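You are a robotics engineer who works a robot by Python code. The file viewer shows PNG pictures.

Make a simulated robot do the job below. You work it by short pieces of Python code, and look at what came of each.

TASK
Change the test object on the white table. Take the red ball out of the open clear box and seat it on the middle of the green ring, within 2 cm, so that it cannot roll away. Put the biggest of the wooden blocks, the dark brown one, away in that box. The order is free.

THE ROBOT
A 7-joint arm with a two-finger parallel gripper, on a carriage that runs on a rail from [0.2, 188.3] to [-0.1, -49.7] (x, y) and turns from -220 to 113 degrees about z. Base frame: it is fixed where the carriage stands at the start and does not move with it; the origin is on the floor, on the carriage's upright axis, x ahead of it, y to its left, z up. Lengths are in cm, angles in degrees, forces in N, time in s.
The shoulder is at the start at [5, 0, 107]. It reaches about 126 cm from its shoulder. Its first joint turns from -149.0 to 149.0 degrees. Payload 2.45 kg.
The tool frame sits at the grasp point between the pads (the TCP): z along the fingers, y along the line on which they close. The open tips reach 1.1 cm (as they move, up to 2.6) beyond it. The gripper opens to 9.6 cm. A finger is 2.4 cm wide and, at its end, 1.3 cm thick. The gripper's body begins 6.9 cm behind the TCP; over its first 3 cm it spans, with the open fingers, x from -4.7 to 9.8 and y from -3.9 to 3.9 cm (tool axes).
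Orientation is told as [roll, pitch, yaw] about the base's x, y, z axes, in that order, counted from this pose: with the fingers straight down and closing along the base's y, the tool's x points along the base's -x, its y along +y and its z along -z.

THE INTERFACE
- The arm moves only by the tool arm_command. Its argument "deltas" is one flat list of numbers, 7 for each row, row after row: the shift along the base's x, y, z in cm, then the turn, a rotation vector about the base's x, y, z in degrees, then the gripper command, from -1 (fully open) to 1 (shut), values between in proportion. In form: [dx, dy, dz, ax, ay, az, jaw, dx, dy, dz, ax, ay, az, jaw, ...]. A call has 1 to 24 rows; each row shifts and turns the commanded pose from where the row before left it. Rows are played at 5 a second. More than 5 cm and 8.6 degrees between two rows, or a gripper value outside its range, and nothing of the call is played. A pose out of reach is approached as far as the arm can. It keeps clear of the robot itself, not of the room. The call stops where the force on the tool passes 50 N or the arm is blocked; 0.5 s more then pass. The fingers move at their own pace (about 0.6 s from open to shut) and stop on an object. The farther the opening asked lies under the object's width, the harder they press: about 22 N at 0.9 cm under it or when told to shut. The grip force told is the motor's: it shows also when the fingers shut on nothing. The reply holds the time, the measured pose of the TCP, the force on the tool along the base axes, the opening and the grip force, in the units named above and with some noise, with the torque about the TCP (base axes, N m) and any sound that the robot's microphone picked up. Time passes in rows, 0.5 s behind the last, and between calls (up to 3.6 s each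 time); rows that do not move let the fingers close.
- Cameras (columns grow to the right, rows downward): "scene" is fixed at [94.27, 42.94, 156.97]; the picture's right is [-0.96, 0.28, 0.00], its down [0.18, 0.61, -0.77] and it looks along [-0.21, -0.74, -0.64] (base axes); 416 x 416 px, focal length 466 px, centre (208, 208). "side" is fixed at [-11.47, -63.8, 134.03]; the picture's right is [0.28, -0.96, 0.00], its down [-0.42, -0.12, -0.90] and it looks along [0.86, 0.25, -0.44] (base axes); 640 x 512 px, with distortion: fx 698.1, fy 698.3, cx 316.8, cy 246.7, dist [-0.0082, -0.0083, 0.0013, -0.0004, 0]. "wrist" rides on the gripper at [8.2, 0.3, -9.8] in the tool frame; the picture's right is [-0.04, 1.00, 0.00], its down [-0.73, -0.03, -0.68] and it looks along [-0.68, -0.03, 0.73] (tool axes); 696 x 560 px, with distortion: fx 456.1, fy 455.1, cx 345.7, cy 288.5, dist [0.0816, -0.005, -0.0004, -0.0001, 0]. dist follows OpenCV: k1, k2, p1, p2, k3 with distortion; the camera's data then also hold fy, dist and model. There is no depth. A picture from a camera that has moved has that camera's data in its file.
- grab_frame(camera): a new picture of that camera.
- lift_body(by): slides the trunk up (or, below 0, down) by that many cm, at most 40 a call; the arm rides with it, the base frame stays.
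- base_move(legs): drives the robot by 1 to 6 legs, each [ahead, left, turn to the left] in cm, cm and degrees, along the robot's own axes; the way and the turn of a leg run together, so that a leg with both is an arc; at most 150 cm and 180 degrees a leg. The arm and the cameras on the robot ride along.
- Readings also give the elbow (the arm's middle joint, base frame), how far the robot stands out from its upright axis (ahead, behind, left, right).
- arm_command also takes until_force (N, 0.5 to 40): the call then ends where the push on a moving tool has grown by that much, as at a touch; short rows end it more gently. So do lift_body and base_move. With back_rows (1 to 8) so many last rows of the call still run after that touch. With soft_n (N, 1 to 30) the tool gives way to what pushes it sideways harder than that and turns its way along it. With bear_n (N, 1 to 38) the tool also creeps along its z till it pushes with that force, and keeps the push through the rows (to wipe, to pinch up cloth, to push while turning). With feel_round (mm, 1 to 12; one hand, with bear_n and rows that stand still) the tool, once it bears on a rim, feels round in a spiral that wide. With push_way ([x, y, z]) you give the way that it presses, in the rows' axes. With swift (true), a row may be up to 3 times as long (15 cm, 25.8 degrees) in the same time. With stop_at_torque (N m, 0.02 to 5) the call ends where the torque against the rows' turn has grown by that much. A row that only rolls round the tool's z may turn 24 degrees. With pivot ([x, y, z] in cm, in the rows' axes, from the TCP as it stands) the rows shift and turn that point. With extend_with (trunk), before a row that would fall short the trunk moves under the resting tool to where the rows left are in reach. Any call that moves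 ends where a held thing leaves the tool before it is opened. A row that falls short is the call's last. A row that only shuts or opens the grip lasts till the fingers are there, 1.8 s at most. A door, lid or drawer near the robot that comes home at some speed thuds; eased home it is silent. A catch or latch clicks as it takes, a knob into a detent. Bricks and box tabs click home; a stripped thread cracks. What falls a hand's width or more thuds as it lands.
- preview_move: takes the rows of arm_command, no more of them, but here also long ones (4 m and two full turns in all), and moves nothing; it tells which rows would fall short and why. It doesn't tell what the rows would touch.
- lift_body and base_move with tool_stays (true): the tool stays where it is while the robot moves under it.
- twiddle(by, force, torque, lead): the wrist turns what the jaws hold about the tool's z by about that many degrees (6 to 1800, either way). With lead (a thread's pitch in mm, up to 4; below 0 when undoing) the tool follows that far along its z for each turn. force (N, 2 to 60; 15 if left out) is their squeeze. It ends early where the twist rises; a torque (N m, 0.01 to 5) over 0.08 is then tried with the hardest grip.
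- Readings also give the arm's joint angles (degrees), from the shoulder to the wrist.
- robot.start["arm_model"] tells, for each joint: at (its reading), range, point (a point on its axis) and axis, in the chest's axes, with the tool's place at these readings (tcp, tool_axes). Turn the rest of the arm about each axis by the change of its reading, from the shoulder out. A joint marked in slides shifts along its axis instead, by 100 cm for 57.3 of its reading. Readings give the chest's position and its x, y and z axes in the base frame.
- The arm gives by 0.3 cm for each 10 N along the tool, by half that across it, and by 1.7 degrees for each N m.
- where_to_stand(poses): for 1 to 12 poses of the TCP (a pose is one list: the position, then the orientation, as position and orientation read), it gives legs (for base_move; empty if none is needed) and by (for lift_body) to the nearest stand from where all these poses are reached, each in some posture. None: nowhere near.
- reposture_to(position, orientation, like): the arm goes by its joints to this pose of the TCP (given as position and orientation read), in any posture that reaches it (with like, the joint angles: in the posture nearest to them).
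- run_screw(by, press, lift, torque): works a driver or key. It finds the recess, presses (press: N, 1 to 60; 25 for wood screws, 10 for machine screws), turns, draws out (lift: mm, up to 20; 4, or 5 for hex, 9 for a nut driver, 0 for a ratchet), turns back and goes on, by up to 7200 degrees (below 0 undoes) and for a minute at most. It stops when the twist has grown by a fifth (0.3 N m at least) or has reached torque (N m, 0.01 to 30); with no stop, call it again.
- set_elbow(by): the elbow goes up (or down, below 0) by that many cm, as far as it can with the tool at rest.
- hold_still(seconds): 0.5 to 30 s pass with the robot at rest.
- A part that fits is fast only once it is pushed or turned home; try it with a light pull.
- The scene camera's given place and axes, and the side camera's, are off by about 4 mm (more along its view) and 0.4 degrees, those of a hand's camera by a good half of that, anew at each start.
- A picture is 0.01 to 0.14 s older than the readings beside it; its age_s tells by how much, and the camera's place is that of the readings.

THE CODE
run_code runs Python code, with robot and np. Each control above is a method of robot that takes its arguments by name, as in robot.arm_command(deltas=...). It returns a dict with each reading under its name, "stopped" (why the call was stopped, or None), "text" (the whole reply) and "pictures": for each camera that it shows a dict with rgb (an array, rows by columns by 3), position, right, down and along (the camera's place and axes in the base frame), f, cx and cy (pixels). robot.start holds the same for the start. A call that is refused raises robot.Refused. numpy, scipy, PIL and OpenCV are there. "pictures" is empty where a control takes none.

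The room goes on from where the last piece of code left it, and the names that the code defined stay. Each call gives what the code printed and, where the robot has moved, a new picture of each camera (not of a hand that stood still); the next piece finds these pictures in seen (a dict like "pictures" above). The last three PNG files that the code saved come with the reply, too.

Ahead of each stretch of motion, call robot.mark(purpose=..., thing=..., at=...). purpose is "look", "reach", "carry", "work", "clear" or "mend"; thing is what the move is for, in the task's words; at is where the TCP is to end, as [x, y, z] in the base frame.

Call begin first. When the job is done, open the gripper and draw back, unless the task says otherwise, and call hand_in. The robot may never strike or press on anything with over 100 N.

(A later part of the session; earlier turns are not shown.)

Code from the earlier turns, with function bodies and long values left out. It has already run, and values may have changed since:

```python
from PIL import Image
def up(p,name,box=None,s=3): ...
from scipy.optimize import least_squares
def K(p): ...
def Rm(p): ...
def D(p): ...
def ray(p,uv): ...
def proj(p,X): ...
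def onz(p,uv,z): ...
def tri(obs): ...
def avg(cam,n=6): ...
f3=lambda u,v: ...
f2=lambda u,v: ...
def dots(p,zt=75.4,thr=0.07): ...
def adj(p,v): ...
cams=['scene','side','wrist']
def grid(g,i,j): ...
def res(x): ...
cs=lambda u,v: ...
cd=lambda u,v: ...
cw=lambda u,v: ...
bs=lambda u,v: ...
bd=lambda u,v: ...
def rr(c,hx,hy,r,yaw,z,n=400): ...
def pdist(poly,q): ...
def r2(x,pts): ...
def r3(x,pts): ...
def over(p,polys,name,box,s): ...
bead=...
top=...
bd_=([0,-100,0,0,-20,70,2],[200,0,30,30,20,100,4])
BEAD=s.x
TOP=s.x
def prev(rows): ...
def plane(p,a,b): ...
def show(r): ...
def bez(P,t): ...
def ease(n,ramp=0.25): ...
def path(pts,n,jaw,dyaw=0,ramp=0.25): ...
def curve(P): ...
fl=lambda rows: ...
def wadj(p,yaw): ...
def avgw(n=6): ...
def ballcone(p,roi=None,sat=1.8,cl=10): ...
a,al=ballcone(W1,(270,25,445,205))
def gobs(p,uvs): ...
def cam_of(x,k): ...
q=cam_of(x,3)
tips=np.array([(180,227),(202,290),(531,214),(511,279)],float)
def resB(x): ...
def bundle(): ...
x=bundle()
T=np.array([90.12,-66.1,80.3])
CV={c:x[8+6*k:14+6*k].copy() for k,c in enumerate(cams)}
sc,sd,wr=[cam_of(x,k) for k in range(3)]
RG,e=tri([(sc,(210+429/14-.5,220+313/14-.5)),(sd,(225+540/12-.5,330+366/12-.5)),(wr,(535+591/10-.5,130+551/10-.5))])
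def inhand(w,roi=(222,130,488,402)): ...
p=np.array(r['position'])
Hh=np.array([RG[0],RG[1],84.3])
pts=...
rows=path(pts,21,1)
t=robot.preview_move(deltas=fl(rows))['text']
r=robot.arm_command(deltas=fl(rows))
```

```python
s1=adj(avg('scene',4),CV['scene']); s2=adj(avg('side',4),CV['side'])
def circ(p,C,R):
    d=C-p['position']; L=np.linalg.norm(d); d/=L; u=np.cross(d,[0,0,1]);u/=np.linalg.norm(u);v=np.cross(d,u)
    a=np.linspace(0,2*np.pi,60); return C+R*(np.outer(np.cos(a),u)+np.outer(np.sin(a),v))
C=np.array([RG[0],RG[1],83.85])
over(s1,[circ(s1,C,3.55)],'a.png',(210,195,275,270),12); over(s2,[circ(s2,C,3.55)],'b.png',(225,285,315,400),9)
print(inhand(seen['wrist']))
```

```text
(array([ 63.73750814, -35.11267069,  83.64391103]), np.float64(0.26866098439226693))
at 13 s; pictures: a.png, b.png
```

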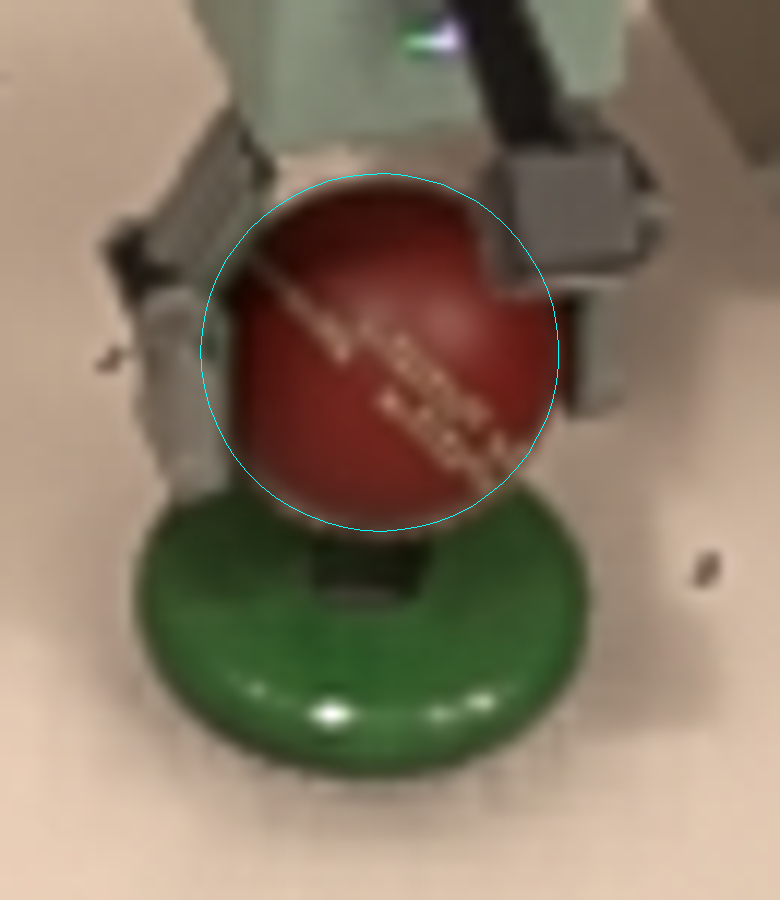

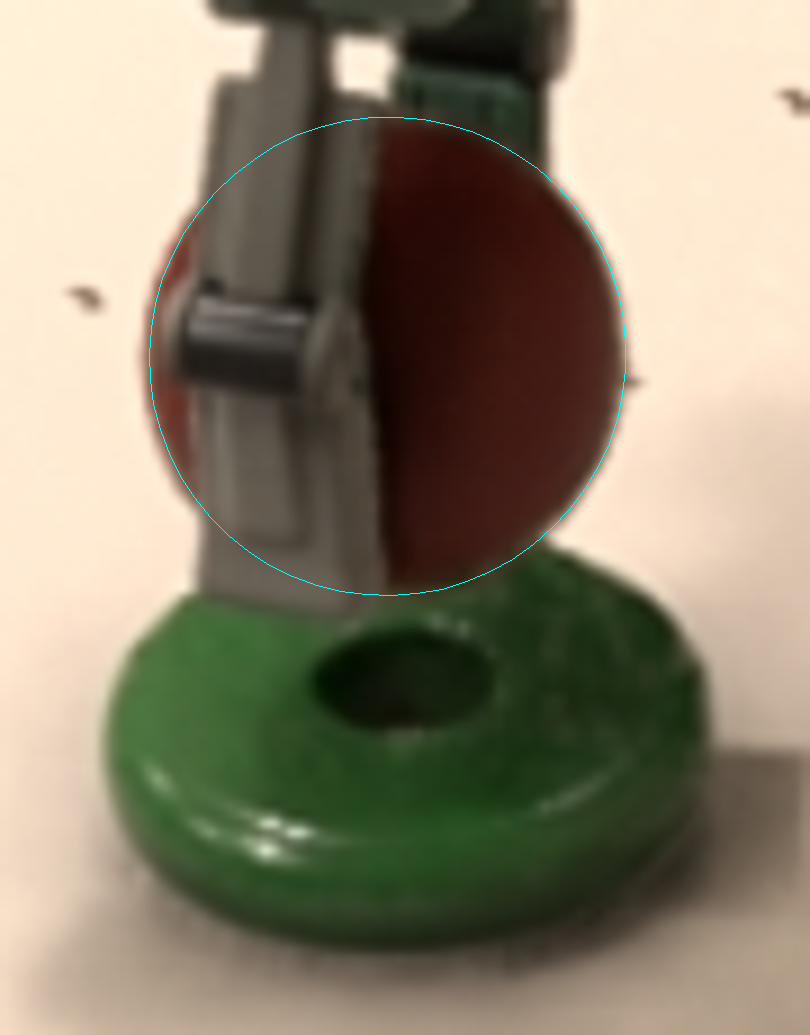

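```python
Cb,e=tri([(s1,(210+398/12-.5,195+357/12-.5)),(s2,(225+383/9-.5,285+357/9-.5))]);print(Cb,e)
d=RG[:2]-Cb[:2]; print(d)
assert np.linalg.norm(d)<0.7
dz=Cb[2]-(RG[2]+3.27); print('expected drop',dz)
rows=[[d[0]*.6,d[1]*.6,-0.5,0,0,0,1],[d[0]*.4,d[1]*.4,-0.5,0,0,0,1],[0,0,-0.5,0,0,0,1],[0,0,-0.35,0,0,0,1]]+[[0,0,-0.15,0,0,0,1]]*9
r=robot.arm_command(deltas=fl(rows),until_force=2.5); show(r); print(r['text'])
```

```text
[ 63.76 -34.81  83.87] [0.13, 0.13]
[ 0.25 -0.1 ]
expected drop 2.6100000000000136
{'stopped': "stopped in row 10: the force on the tool changed by as much as was asked; the commanded pose now lies on the row's line, as far along as the tool got", 'clock': 15.6, 'position': [64.15, -35.04, 81.85], 'orientation': [-0.2, -0.1, -90.1], 'wrist_force': [-1.4, -0.3, -0.2], 'torque': [0.01, -0.02, -0.04], 'finger_gap': 7.11, 'grasp_force': 21.9, 'joint angles': [21.2, 86.8, 5.0, 5.0, -0.2, -87.0, 68.9], 'robot x, y, heading': [0.01, -12.24, -0.1], 'chest position': [-0.02, -12.11, 107.0]}
clock: 15.6
position: [64.15, -35.04, 81.85]
orientation: [-0.2, -0.1, -90.1]
wrist_force: [-1.4, -0.3, -0.2]
torque: [0.01, -0.02, -0.04]
finger_gap: 7.11
grasp_force: 21.9
joint angles: [21.2, 86.8, 5.0, 5.0, -0.2, -87.0, 68.9]
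elbow: [54.94, -31.49, 103.83]
joints allow a turn about the tool's z of: [100.0, -240.0]
trunk travel left (down, up): [-57.5, 13.5]
robot x, y, heading: [0.01, -12.24, -0.1]
stands out: [69.8, 26.7, 221.4, 58.6]
chest position: [-0.02, -12.11, 107.0]
chest axes: [[1.0, 0.0, 0.0], [0.0, 1.0, 0.0], [0.0, 0.0, 1.0]]
stopped in row 10: the force on the tool changed by as much as was asked; the commanded pose now lies on the row's line, as far along as the tool got
at 16 s; pictures: scene, wrist, side
```

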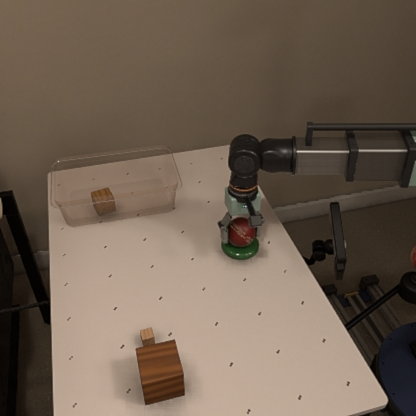

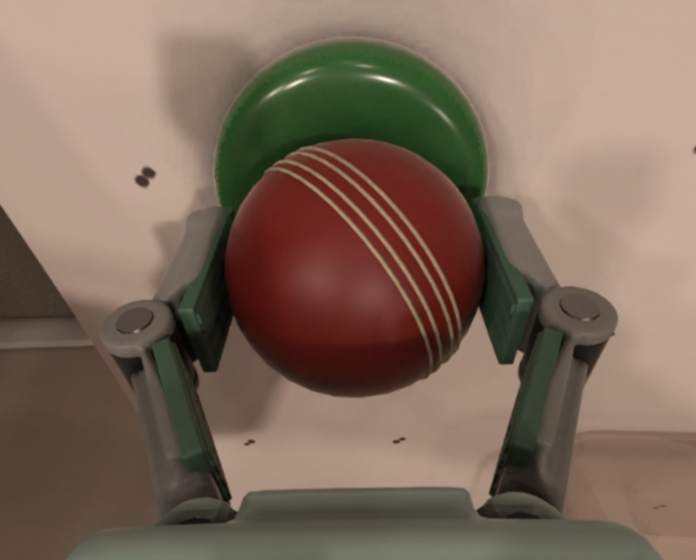

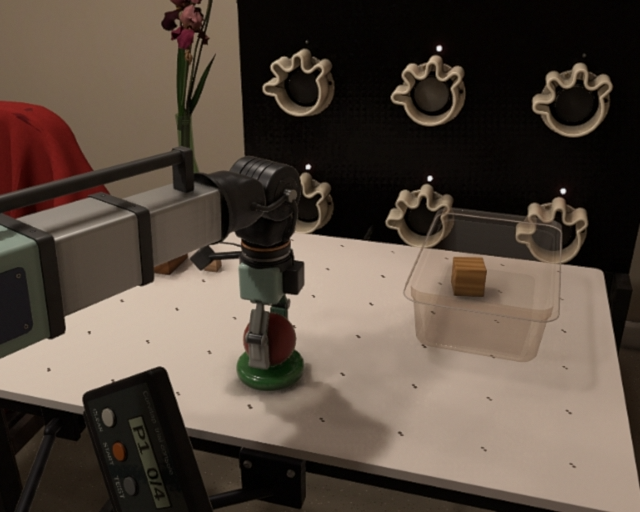

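```python
cor=np.array([tri([(sc,bs(*a)),(sd,bd(*b))])[0] for a,b in[((157,337),(696,165)),((549,243),(508,330)),((636,588),(134,281)),((222,690),(338,121))]])
BK=cor.mean(0); print(cor,BK)
p=np.array(r['position'])
robot.mark(purpose='clear',thing='red ball',at=[float(p[0]),float(p[1]),89.0])
rows=np.vstack([[[0,0,0,0,0,0,j] for j in(-0.4,-0.6,-0.85,-1)],[[0,0,z,0,0,0,-1] for z in(0.6,1.6,2.4,2.4)]])
r=robot.arm_command(deltas=fl(rows)); show(r)
C=r['pictures']['wrist']; Image.fromarray(C['rgb']).save('a.png')
q=wadj(C,-90); a,al=ballcone(q,(230,20,480,300),sat=1.65); print('ball',q['position']+a*3.57/np.sin(al))
```

```text
[[93.68 -8.16 83.29]
 [86.33 -8.18 83.29]
 [86.43 -0.89 83.27]
 [93.71 -0.92 83.3 ]] [90.0375 -4.5375 83.2875]
{'stopped': None, 'clock': 18.0, 'position': [64.1, -35.11, 88.87], 'orientation': [-0.2, -0.1, -90.1], 'wrist_force': [0.1, 0.7, 0.0], 'torque': [0.01, 0.0, 0.01], 'finger_gap': 9.55, 'grasp_force': 0.1, 'joint angles': [21.2, 93.2, 5.0, 5.0, -0.2, -93.3, 68.9], 'robot x, y, heading': [0.01, -12.24, -0.1], 'chest position': [-0.02, -12.11, 107.0]}
Traceback (most recent call last):
  File "code19", line 8, in <module>
    C=r['pictures']['wrist']; Image.fromarray(C['rgb']).save('a.png')
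      ~~~~~~~~~~~~~^^^^^^^^^
KeyError: 'wrist'
at 18 s; pictures: scene, wrist, side
```

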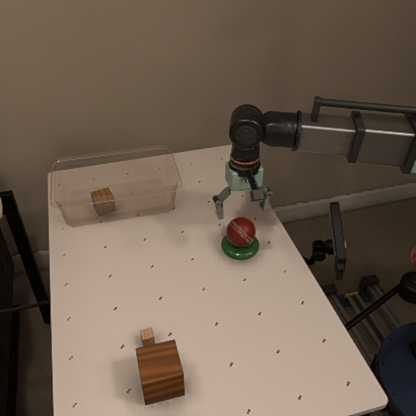

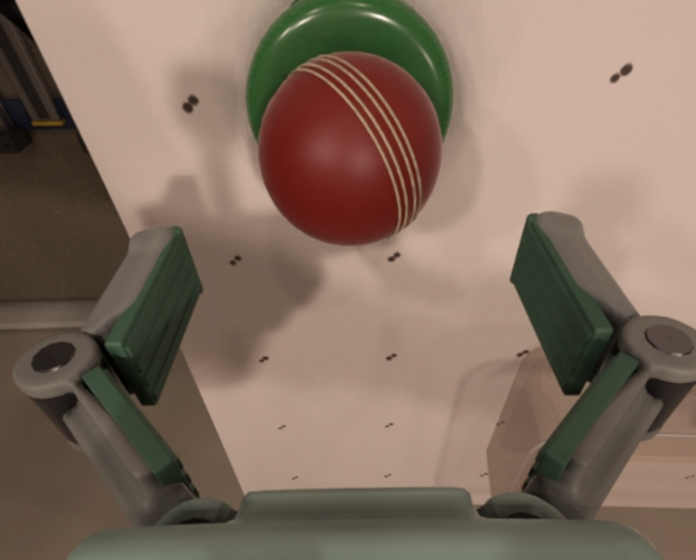

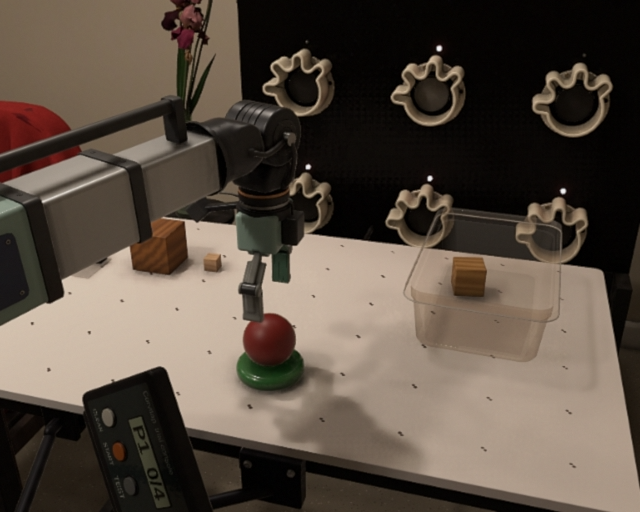

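```python
p=np.array(r['position']); Hb=np.array([BK[0]+0.1,BK[1],87.5])
robot.mark(purpose='reach',thing='biggest wooden block, dark brown',at=[float(Hb[0]),float(Hb[1]),80.8])
rows=path(curve([p,p+[3,4,5],Hb+[-2,-2.5,7],Hb]),13,-1)
print((p+np.cumsum(rows[:,:3],0)).round(1).tolist())
r=robot.arm_command(deltas=fl(rows)); show(r)
```

```text
[[64.6, -34.5, 89.5], [66.0, -32.7, 90.6], [68.3, -30.0, 91.5], [70.9, -27.0, 92.1], [73.4, -24.0, 92.5], [76.0, -21.0, 92.7], [78.6, -18.0, 92.7], [81.1, -15.0, 92.4], [83.7, -12.1, 92.0], [86.2, -9.1, 91.1], [88.5, -6.5, 89.9], [89.8, -4.9, 88.3], [90.1, -4.5, 87.5]]
{'stopped': None, 'clock': 21.1, 'position': [90.2, -4.42, 87.43], 'orientation': [-0.3, -0.2, -90.1], 'wrist_force': [0.3, -0.3, 0.6], 'torque': [0.01, 0.03, -0.02], 'finger_gap': 9.55, 'grasp_force': 0.2, 'joint angles': [-5.2, 91.4, 11.4, 11.4, -0.2, -91.7, 95.2], 'robot x, y, heading': [0.01, -12.24, -0.1], 'chest position': [-0.01, -12.11, 107.0]}
at 21 s; pictures: scene, wrist, side
```

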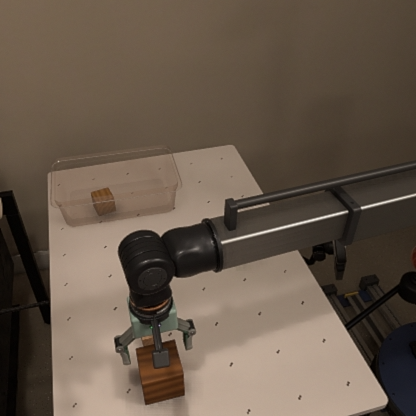

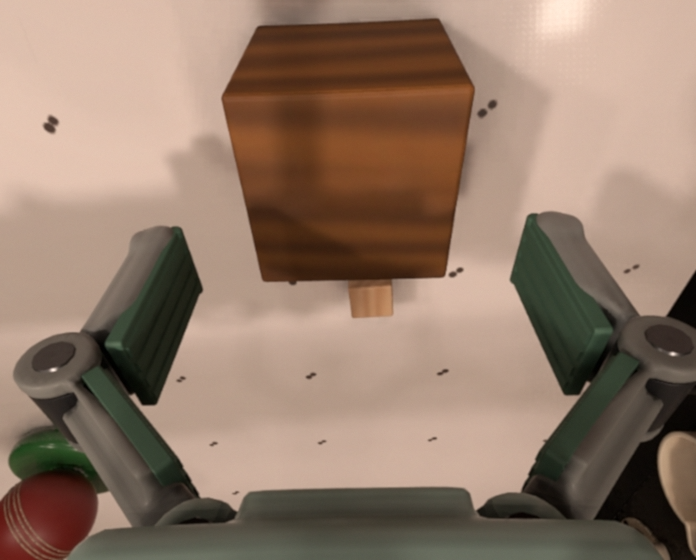

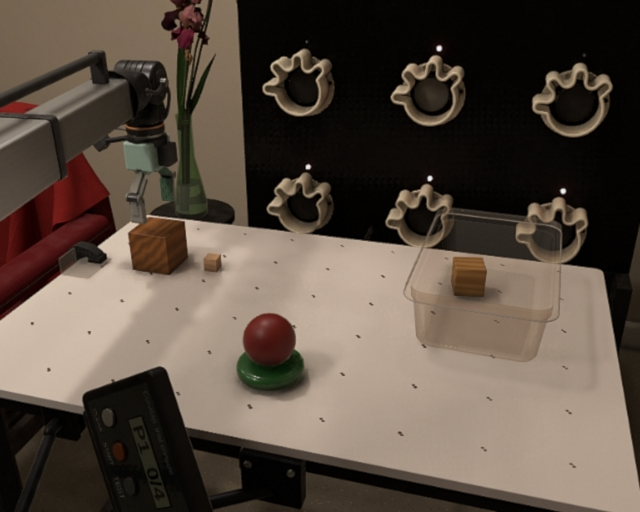

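```python
q=wadj(seen['wrist'],-90)
c2=np.array([onz(q,uv,83.29) for uv in[(222,96),(474,86),(446,277),(262,281)]]); print(c2.round(2),c2.mean(0).round(2))
print('yaw',np.degrees(np.arctan2(*(c2[1]-c2[0]+c2[2]-c2[3])[1::-1])))
print('tips',np.mean([onz(q,uv,87.43-0.93) for uv in tips],0).round(2))
```

```text
[[86.34 -0.94 83.29]
 [93.72 -0.97 83.29]
 [93.74 -8.39 83.29]
 [86.25 -8.3  83.29]] [90.01 -4.65 83.29]
yaw -0.42656068460400043
tips [90.09 -4.5  86.5 ]
at 21 s; pictures: none, as the robot has not moved
```

```python
rows=path([np.zeros(3),np.array([-0.08,-0.15,-6.7])],5,-1,ramp=0.4)
rows=np.vstack([rows,[[0,0,0,0,0,0,-1],[0,0,0,0,0,0,-0.6],[0,0,0,0,0,0,1],[0,0,0,0,0,0,1]]])
r=robot.arm_command(deltas=fl(rows)); show(r)
for a,b in[(cd(556,406),cw(643,826)),(cd(579,484),cw(603,718)),(cd(398,481),cw(785,692))]: print(tri([(sd,a),(wr,b)]))
PP={'sc':sc,'sd':sd,'wr':wr}
print(least_squares(r3,BEAD,args=(bead,),loss='soft_l1',bounds=bd_).x.round(2),least_squares(r3,TOP+[0,0,0,0,0,0,.1],args=(top,),loss='soft_l1',bounds=bd_).x.round(2))
```

```text
{'stopped': None, 'clock': 23.8, 'position': [90.07, -4.55, 80.73], 'orientation': [-0.2, -0.1, -90.1], 'wrist_force': [0.4, -0.4, 0.1], 'torque': [0.03, 0.06, -0.03], 'finger_gap': 7.53, 'grasp_force': 21.9, 'joint angles': [-5.1, 86.9, 11.4, 11.4, -0.1, -87.1, 95.2], 'robot x, y, heading': [0.01, -12.24, -0.1], 'chest position': [-0.01, -12.11, 107.0]}
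(array([ 97.74, -61.  ,  81.18]), [0.03, 0.03])
(array([ 92.68, -61.96,  81.4 ]), [0.02, 0.02])
(array([ 92.36, -57.23,  80.97]), [0.02, 0.02])
[ 90.47 -62.24  16.72  10.74  -1.91  84.57   2.  ] [ 90.88 -62.25  16.21  10.34  -1.87  85.78   2.  ]
at 24 s; pictures: scene, wrist, side
```

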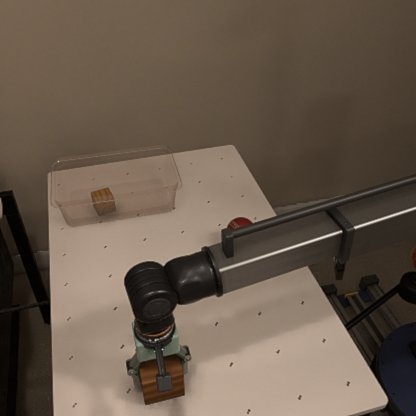

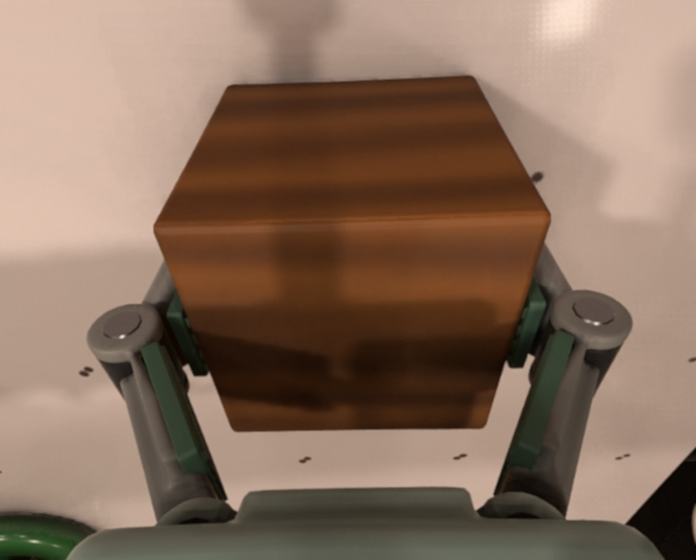

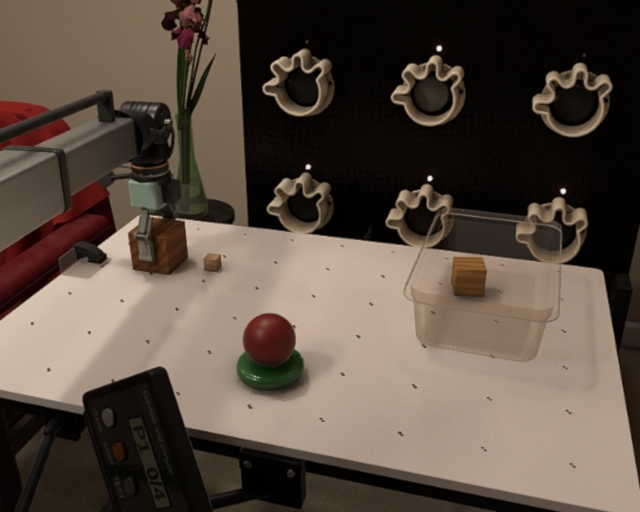

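```python
p=np.array(r['position']); T=np.array([84.6,-63.0,83.0]); M=np.array([87.5,-36,95.6])
pts=curve([p,p+[0,0,9],p+[-0.5,-8,14.9],M])+curve([M,[85.3,-60,95.8],[84.6,-63,97],[84.6,-63,88]])+curve([[84.6,-63,88],T])
rows=path(pts,24,1,ramp=0.22)
print((p+np.cumsum(rows[:,:3],0)).round(1).tolist())
t=robot.preview_move(deltas=fl(rows))['text'];print(t)
X=p+np.cumsum(rows[:,:3],0)
assert 'would fall short' not in t and all(z>94 for _,y,z in X if -59<y<-44)
robot.mark(purpose='carry',thing='biggest wooden block, dark brown',at=[84.6,-63.0,81.2])
r=robot.arm_command(deltas=fl(rows)); show(r)
```

```text
[[90.1, -4.6, 81.3], [90.1, -4.7, 82.9], [90.0, -5.4, 85.4], [89.9, -7.1, 88.1], [89.7, -9.8, 90.5], [89.4, -13.1, 92.3], [89.1, -16.6, 93.5], [88.8, -20.3, 94.4], [88.5, -24.0, 95.0], [88.2, -27.7, 95.3], [87.9, -31.5, 95.5], [87.6, -35.2, 95.6], [87.2, -39.0, 95.6], [86.9, -42.7, 95.7], [86.5, -46.5, 95.7], [86.1, -50.2, 95.8], [85.7, -54.0, 95.7], [85.3, -57.7, 95.4], [84.9, -61.2, 94.1], [84.6, -62.8, 91.0], [84.6, -63.0, 87.7], [84.6, -63.0, 85.2], [84.6, -63.0, 83.6], [84.6, -63.0, 83.0]]
every row is in reach
{'stopped': None, 'clock': 29.2, 'position': [84.55, -63.1, 83.18], 'orientation': [0.0, -0.1, -90.0], 'wrist_force': [-0.9, 0.6, -2.8], 'torque': [-0.02, 0.0, -0.01], 'finger_gap': 7.53, 'grasp_force': 21.6, 'joint angles': [32.6, 88.6, 13.9, 13.9, -0.1, -88.6, 57.4], 'robot x, y, heading': [0.01, -12.24, -0.1], 'chest position': [0.0, -12.12, 107.0]}
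at 29 s; pictures: scene, wrist, side
```

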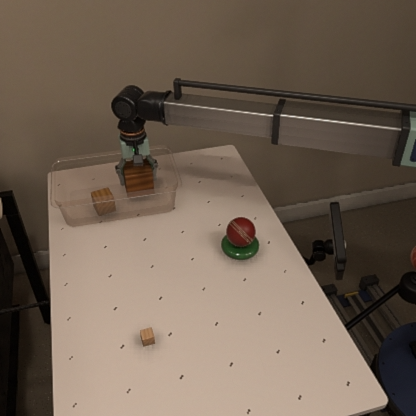

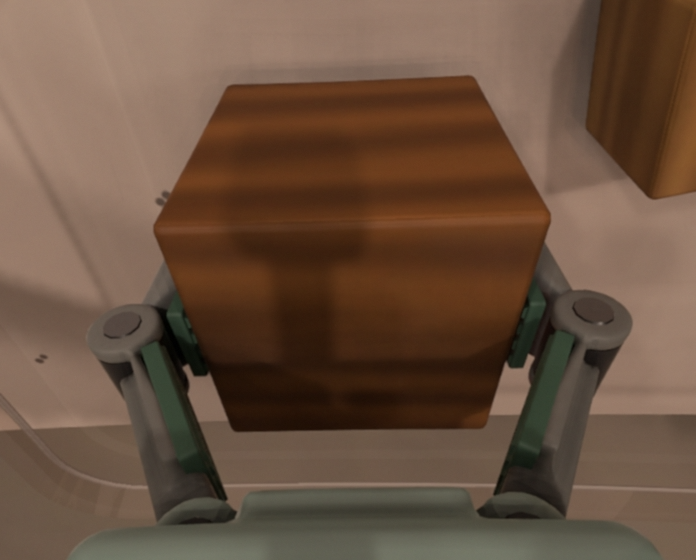

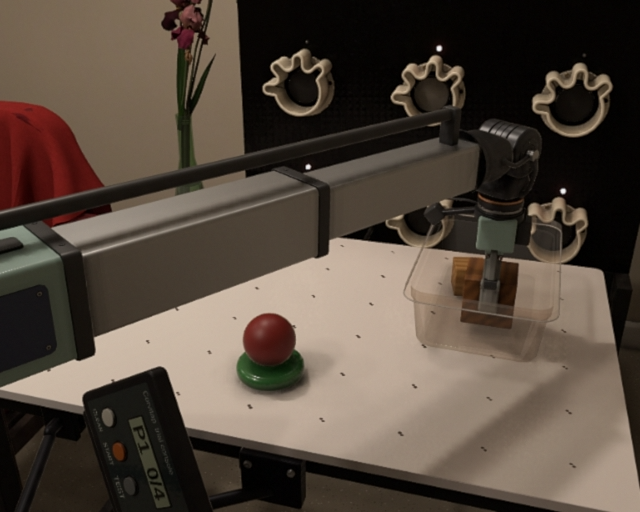

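```python
rows=[[0,0,z,0,0,0,1] for z in[-0.5,-0.5,-0.4]+[-0.2]*8]
r=robot.arm_command(deltas=fl(rows),until_force=3.5); show(r)
```

```text
{'stopped': "stopped in row 8: the force on the tool changed by as much as was asked; the commanded pose now lies on the row's line, as far along as the tool got", 'clock': 31.3, 'position': [84.75, -63.06, 81.15], 'orientation': [-0.1, -0.1, -90.0], 'wrist_force': [-1.2, -0.4, -2.3], 'torque': [-0.06, 0.02, 0.0], 'finger_gap': 7.53, 'grasp_force': 21.3, 'joint angles': [32.6, 87.5, 13.9, 13.9, -0.2, -87.5, 57.5], 'robot x, y, heading': [0.01, -12.24, -0.1], 'chest position': [-0.01, -12.12, 106.99]}
at 31 s; pictures: scene, wrist, side
```

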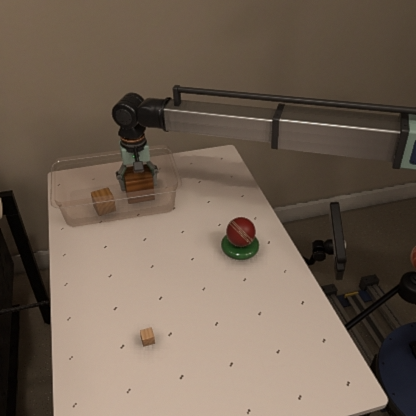

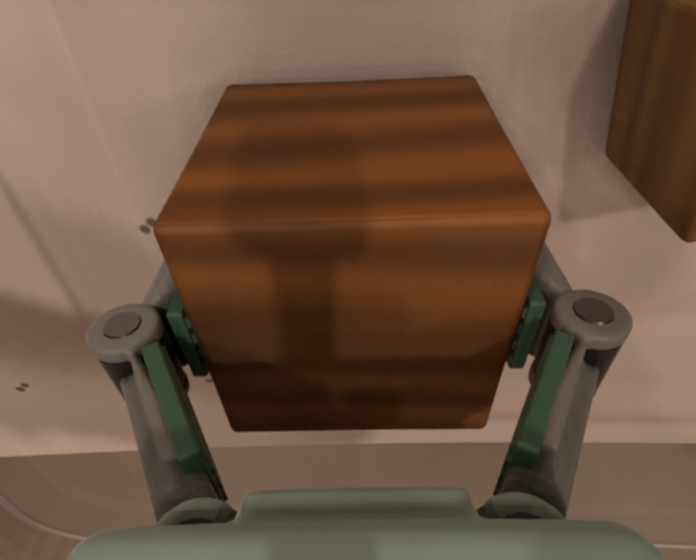

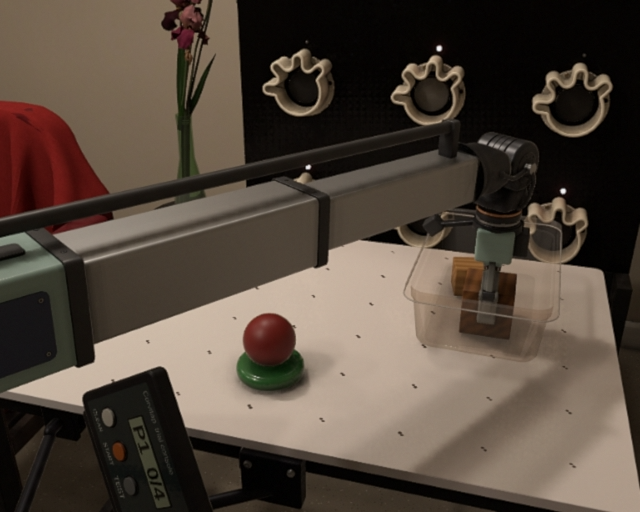

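```python
p=np.array(r['position'])
robot.mark(purpose='clear',thing='biggest wooden block, dark brown',at=[float(p[0]),float(p[1]),101.0])
rows=np.vstack([[[0,0,0,0,0,0,j] for j in(-0.6,-0.85,-1,-1)],path([np.zeros(3),np.array([0,0,20.])],9,-1,ramp=0.35)])
r=robot.arm_command(deltas=fl(rows)); show(r)
```

```text
{'stopped': None, 'clock': 34.8, 'position': [84.64, -62.92, 101.09], 'orientation': [-0.1, -0.1, -90.1], 'wrist_force': [0.4, 0.5, -0.1], 'torque': [0.03, 0.01, 0.0], 'finger_gap': 9.57, 'grasp_force': 0.1, 'joint angles': [32.5, 99.4, 14.3, 14.3, -0.2, -99.5, 57.5], 'robot x, y, heading': [0.01, -12.24, -0.1], 'chest position': [-0.02, -12.11, 107.0]}
at 35 s; pictures: scene, wrist, side
```

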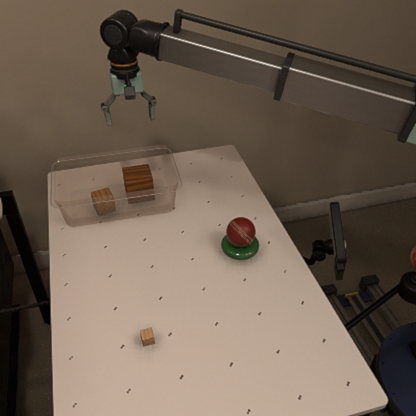

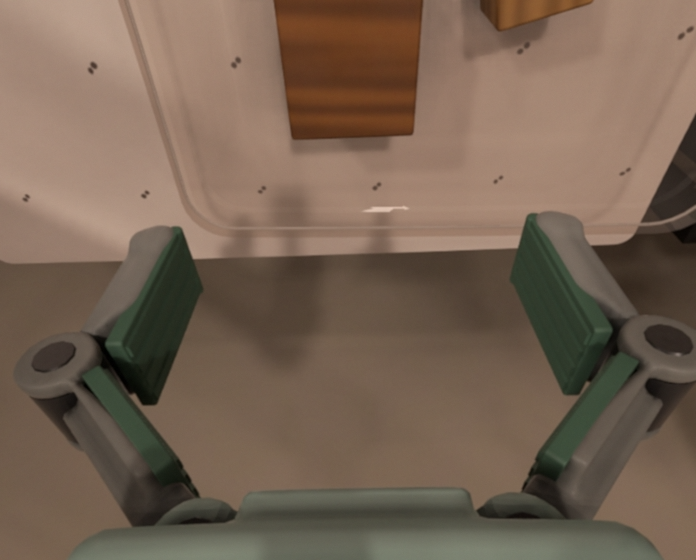

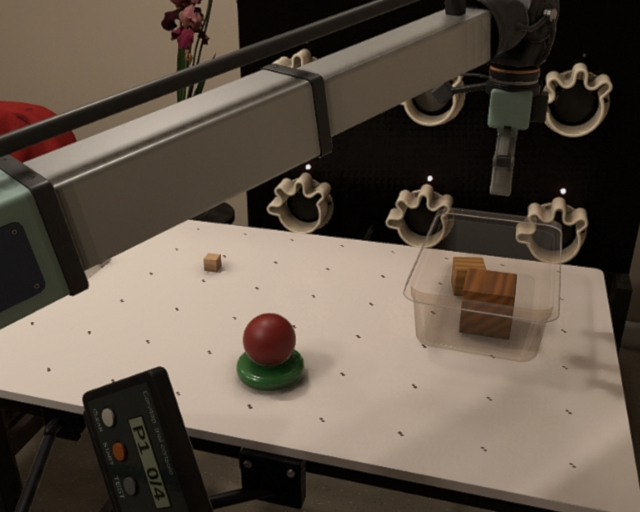

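```python
s1=adj(avg('scene',4),CV['scene']); s2=adj(avg('side',4),CV['side'])
a1,_=ballcone(s1,(220,212,262,252),sat=1.65); a2,_=ballcone(s2,(238,308,302,372),sat=1.65)
Cb,e=tri([(s,proj(s,s['position']+50*a)[0]) for s,a in((s1,a1),(s2,a2))]); print(Cb,e,'off centre',np.linalg.norm(Cb[:2]-RG[:2]))
for n,a,b in(('a.png',s1,sc),('b.png',s2,sd)):
    Image.fromarray(np.clip((a['rgb']+b['rgb'])*.6,0,255).astype(np.uint8)).resize((a['rgb'].shape[1]*2,a['rgb'].shape[0]*2),Image.BICUBIC).save(n)
```

```text
[ 64.22 -34.83  81.37] [0.03, 0.03] off centre 0.22472205054243585
at 35 s; pictures: a.png, b.png
```

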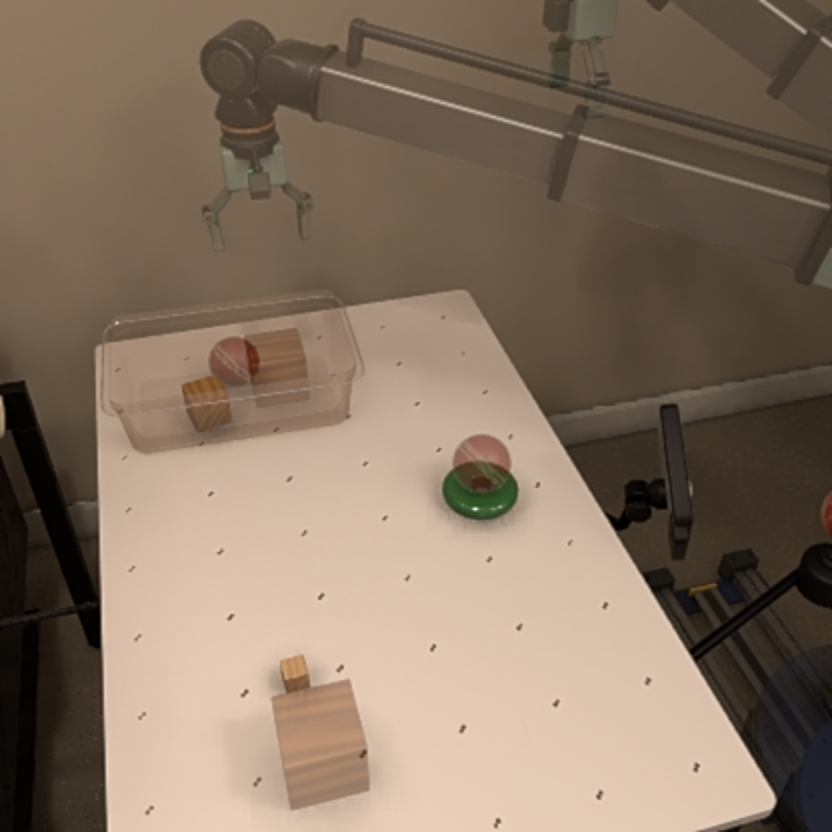

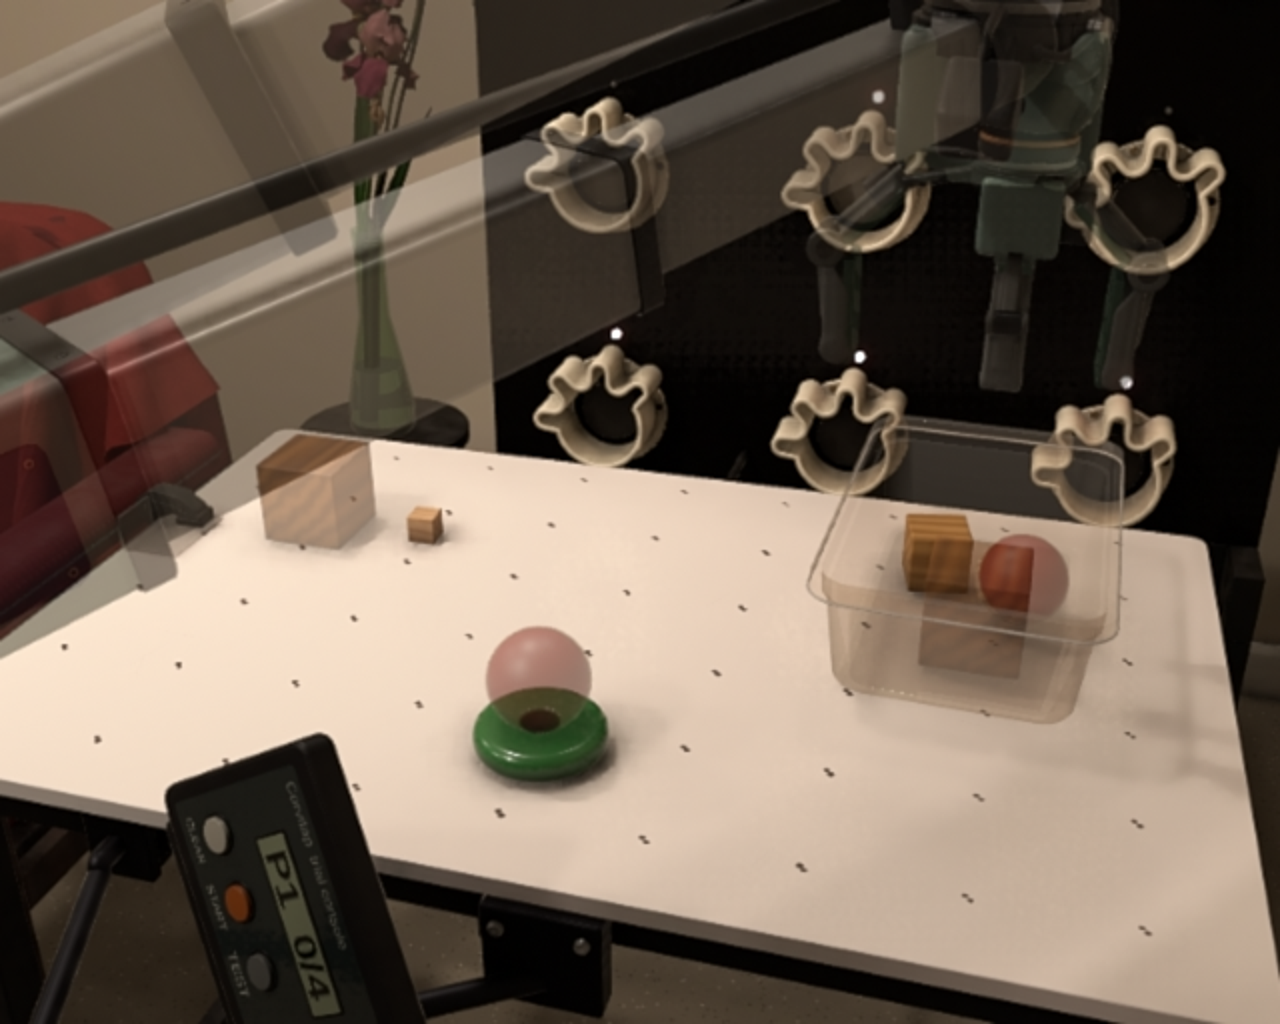

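Request:
hand_in()

```text
Handed in.
```

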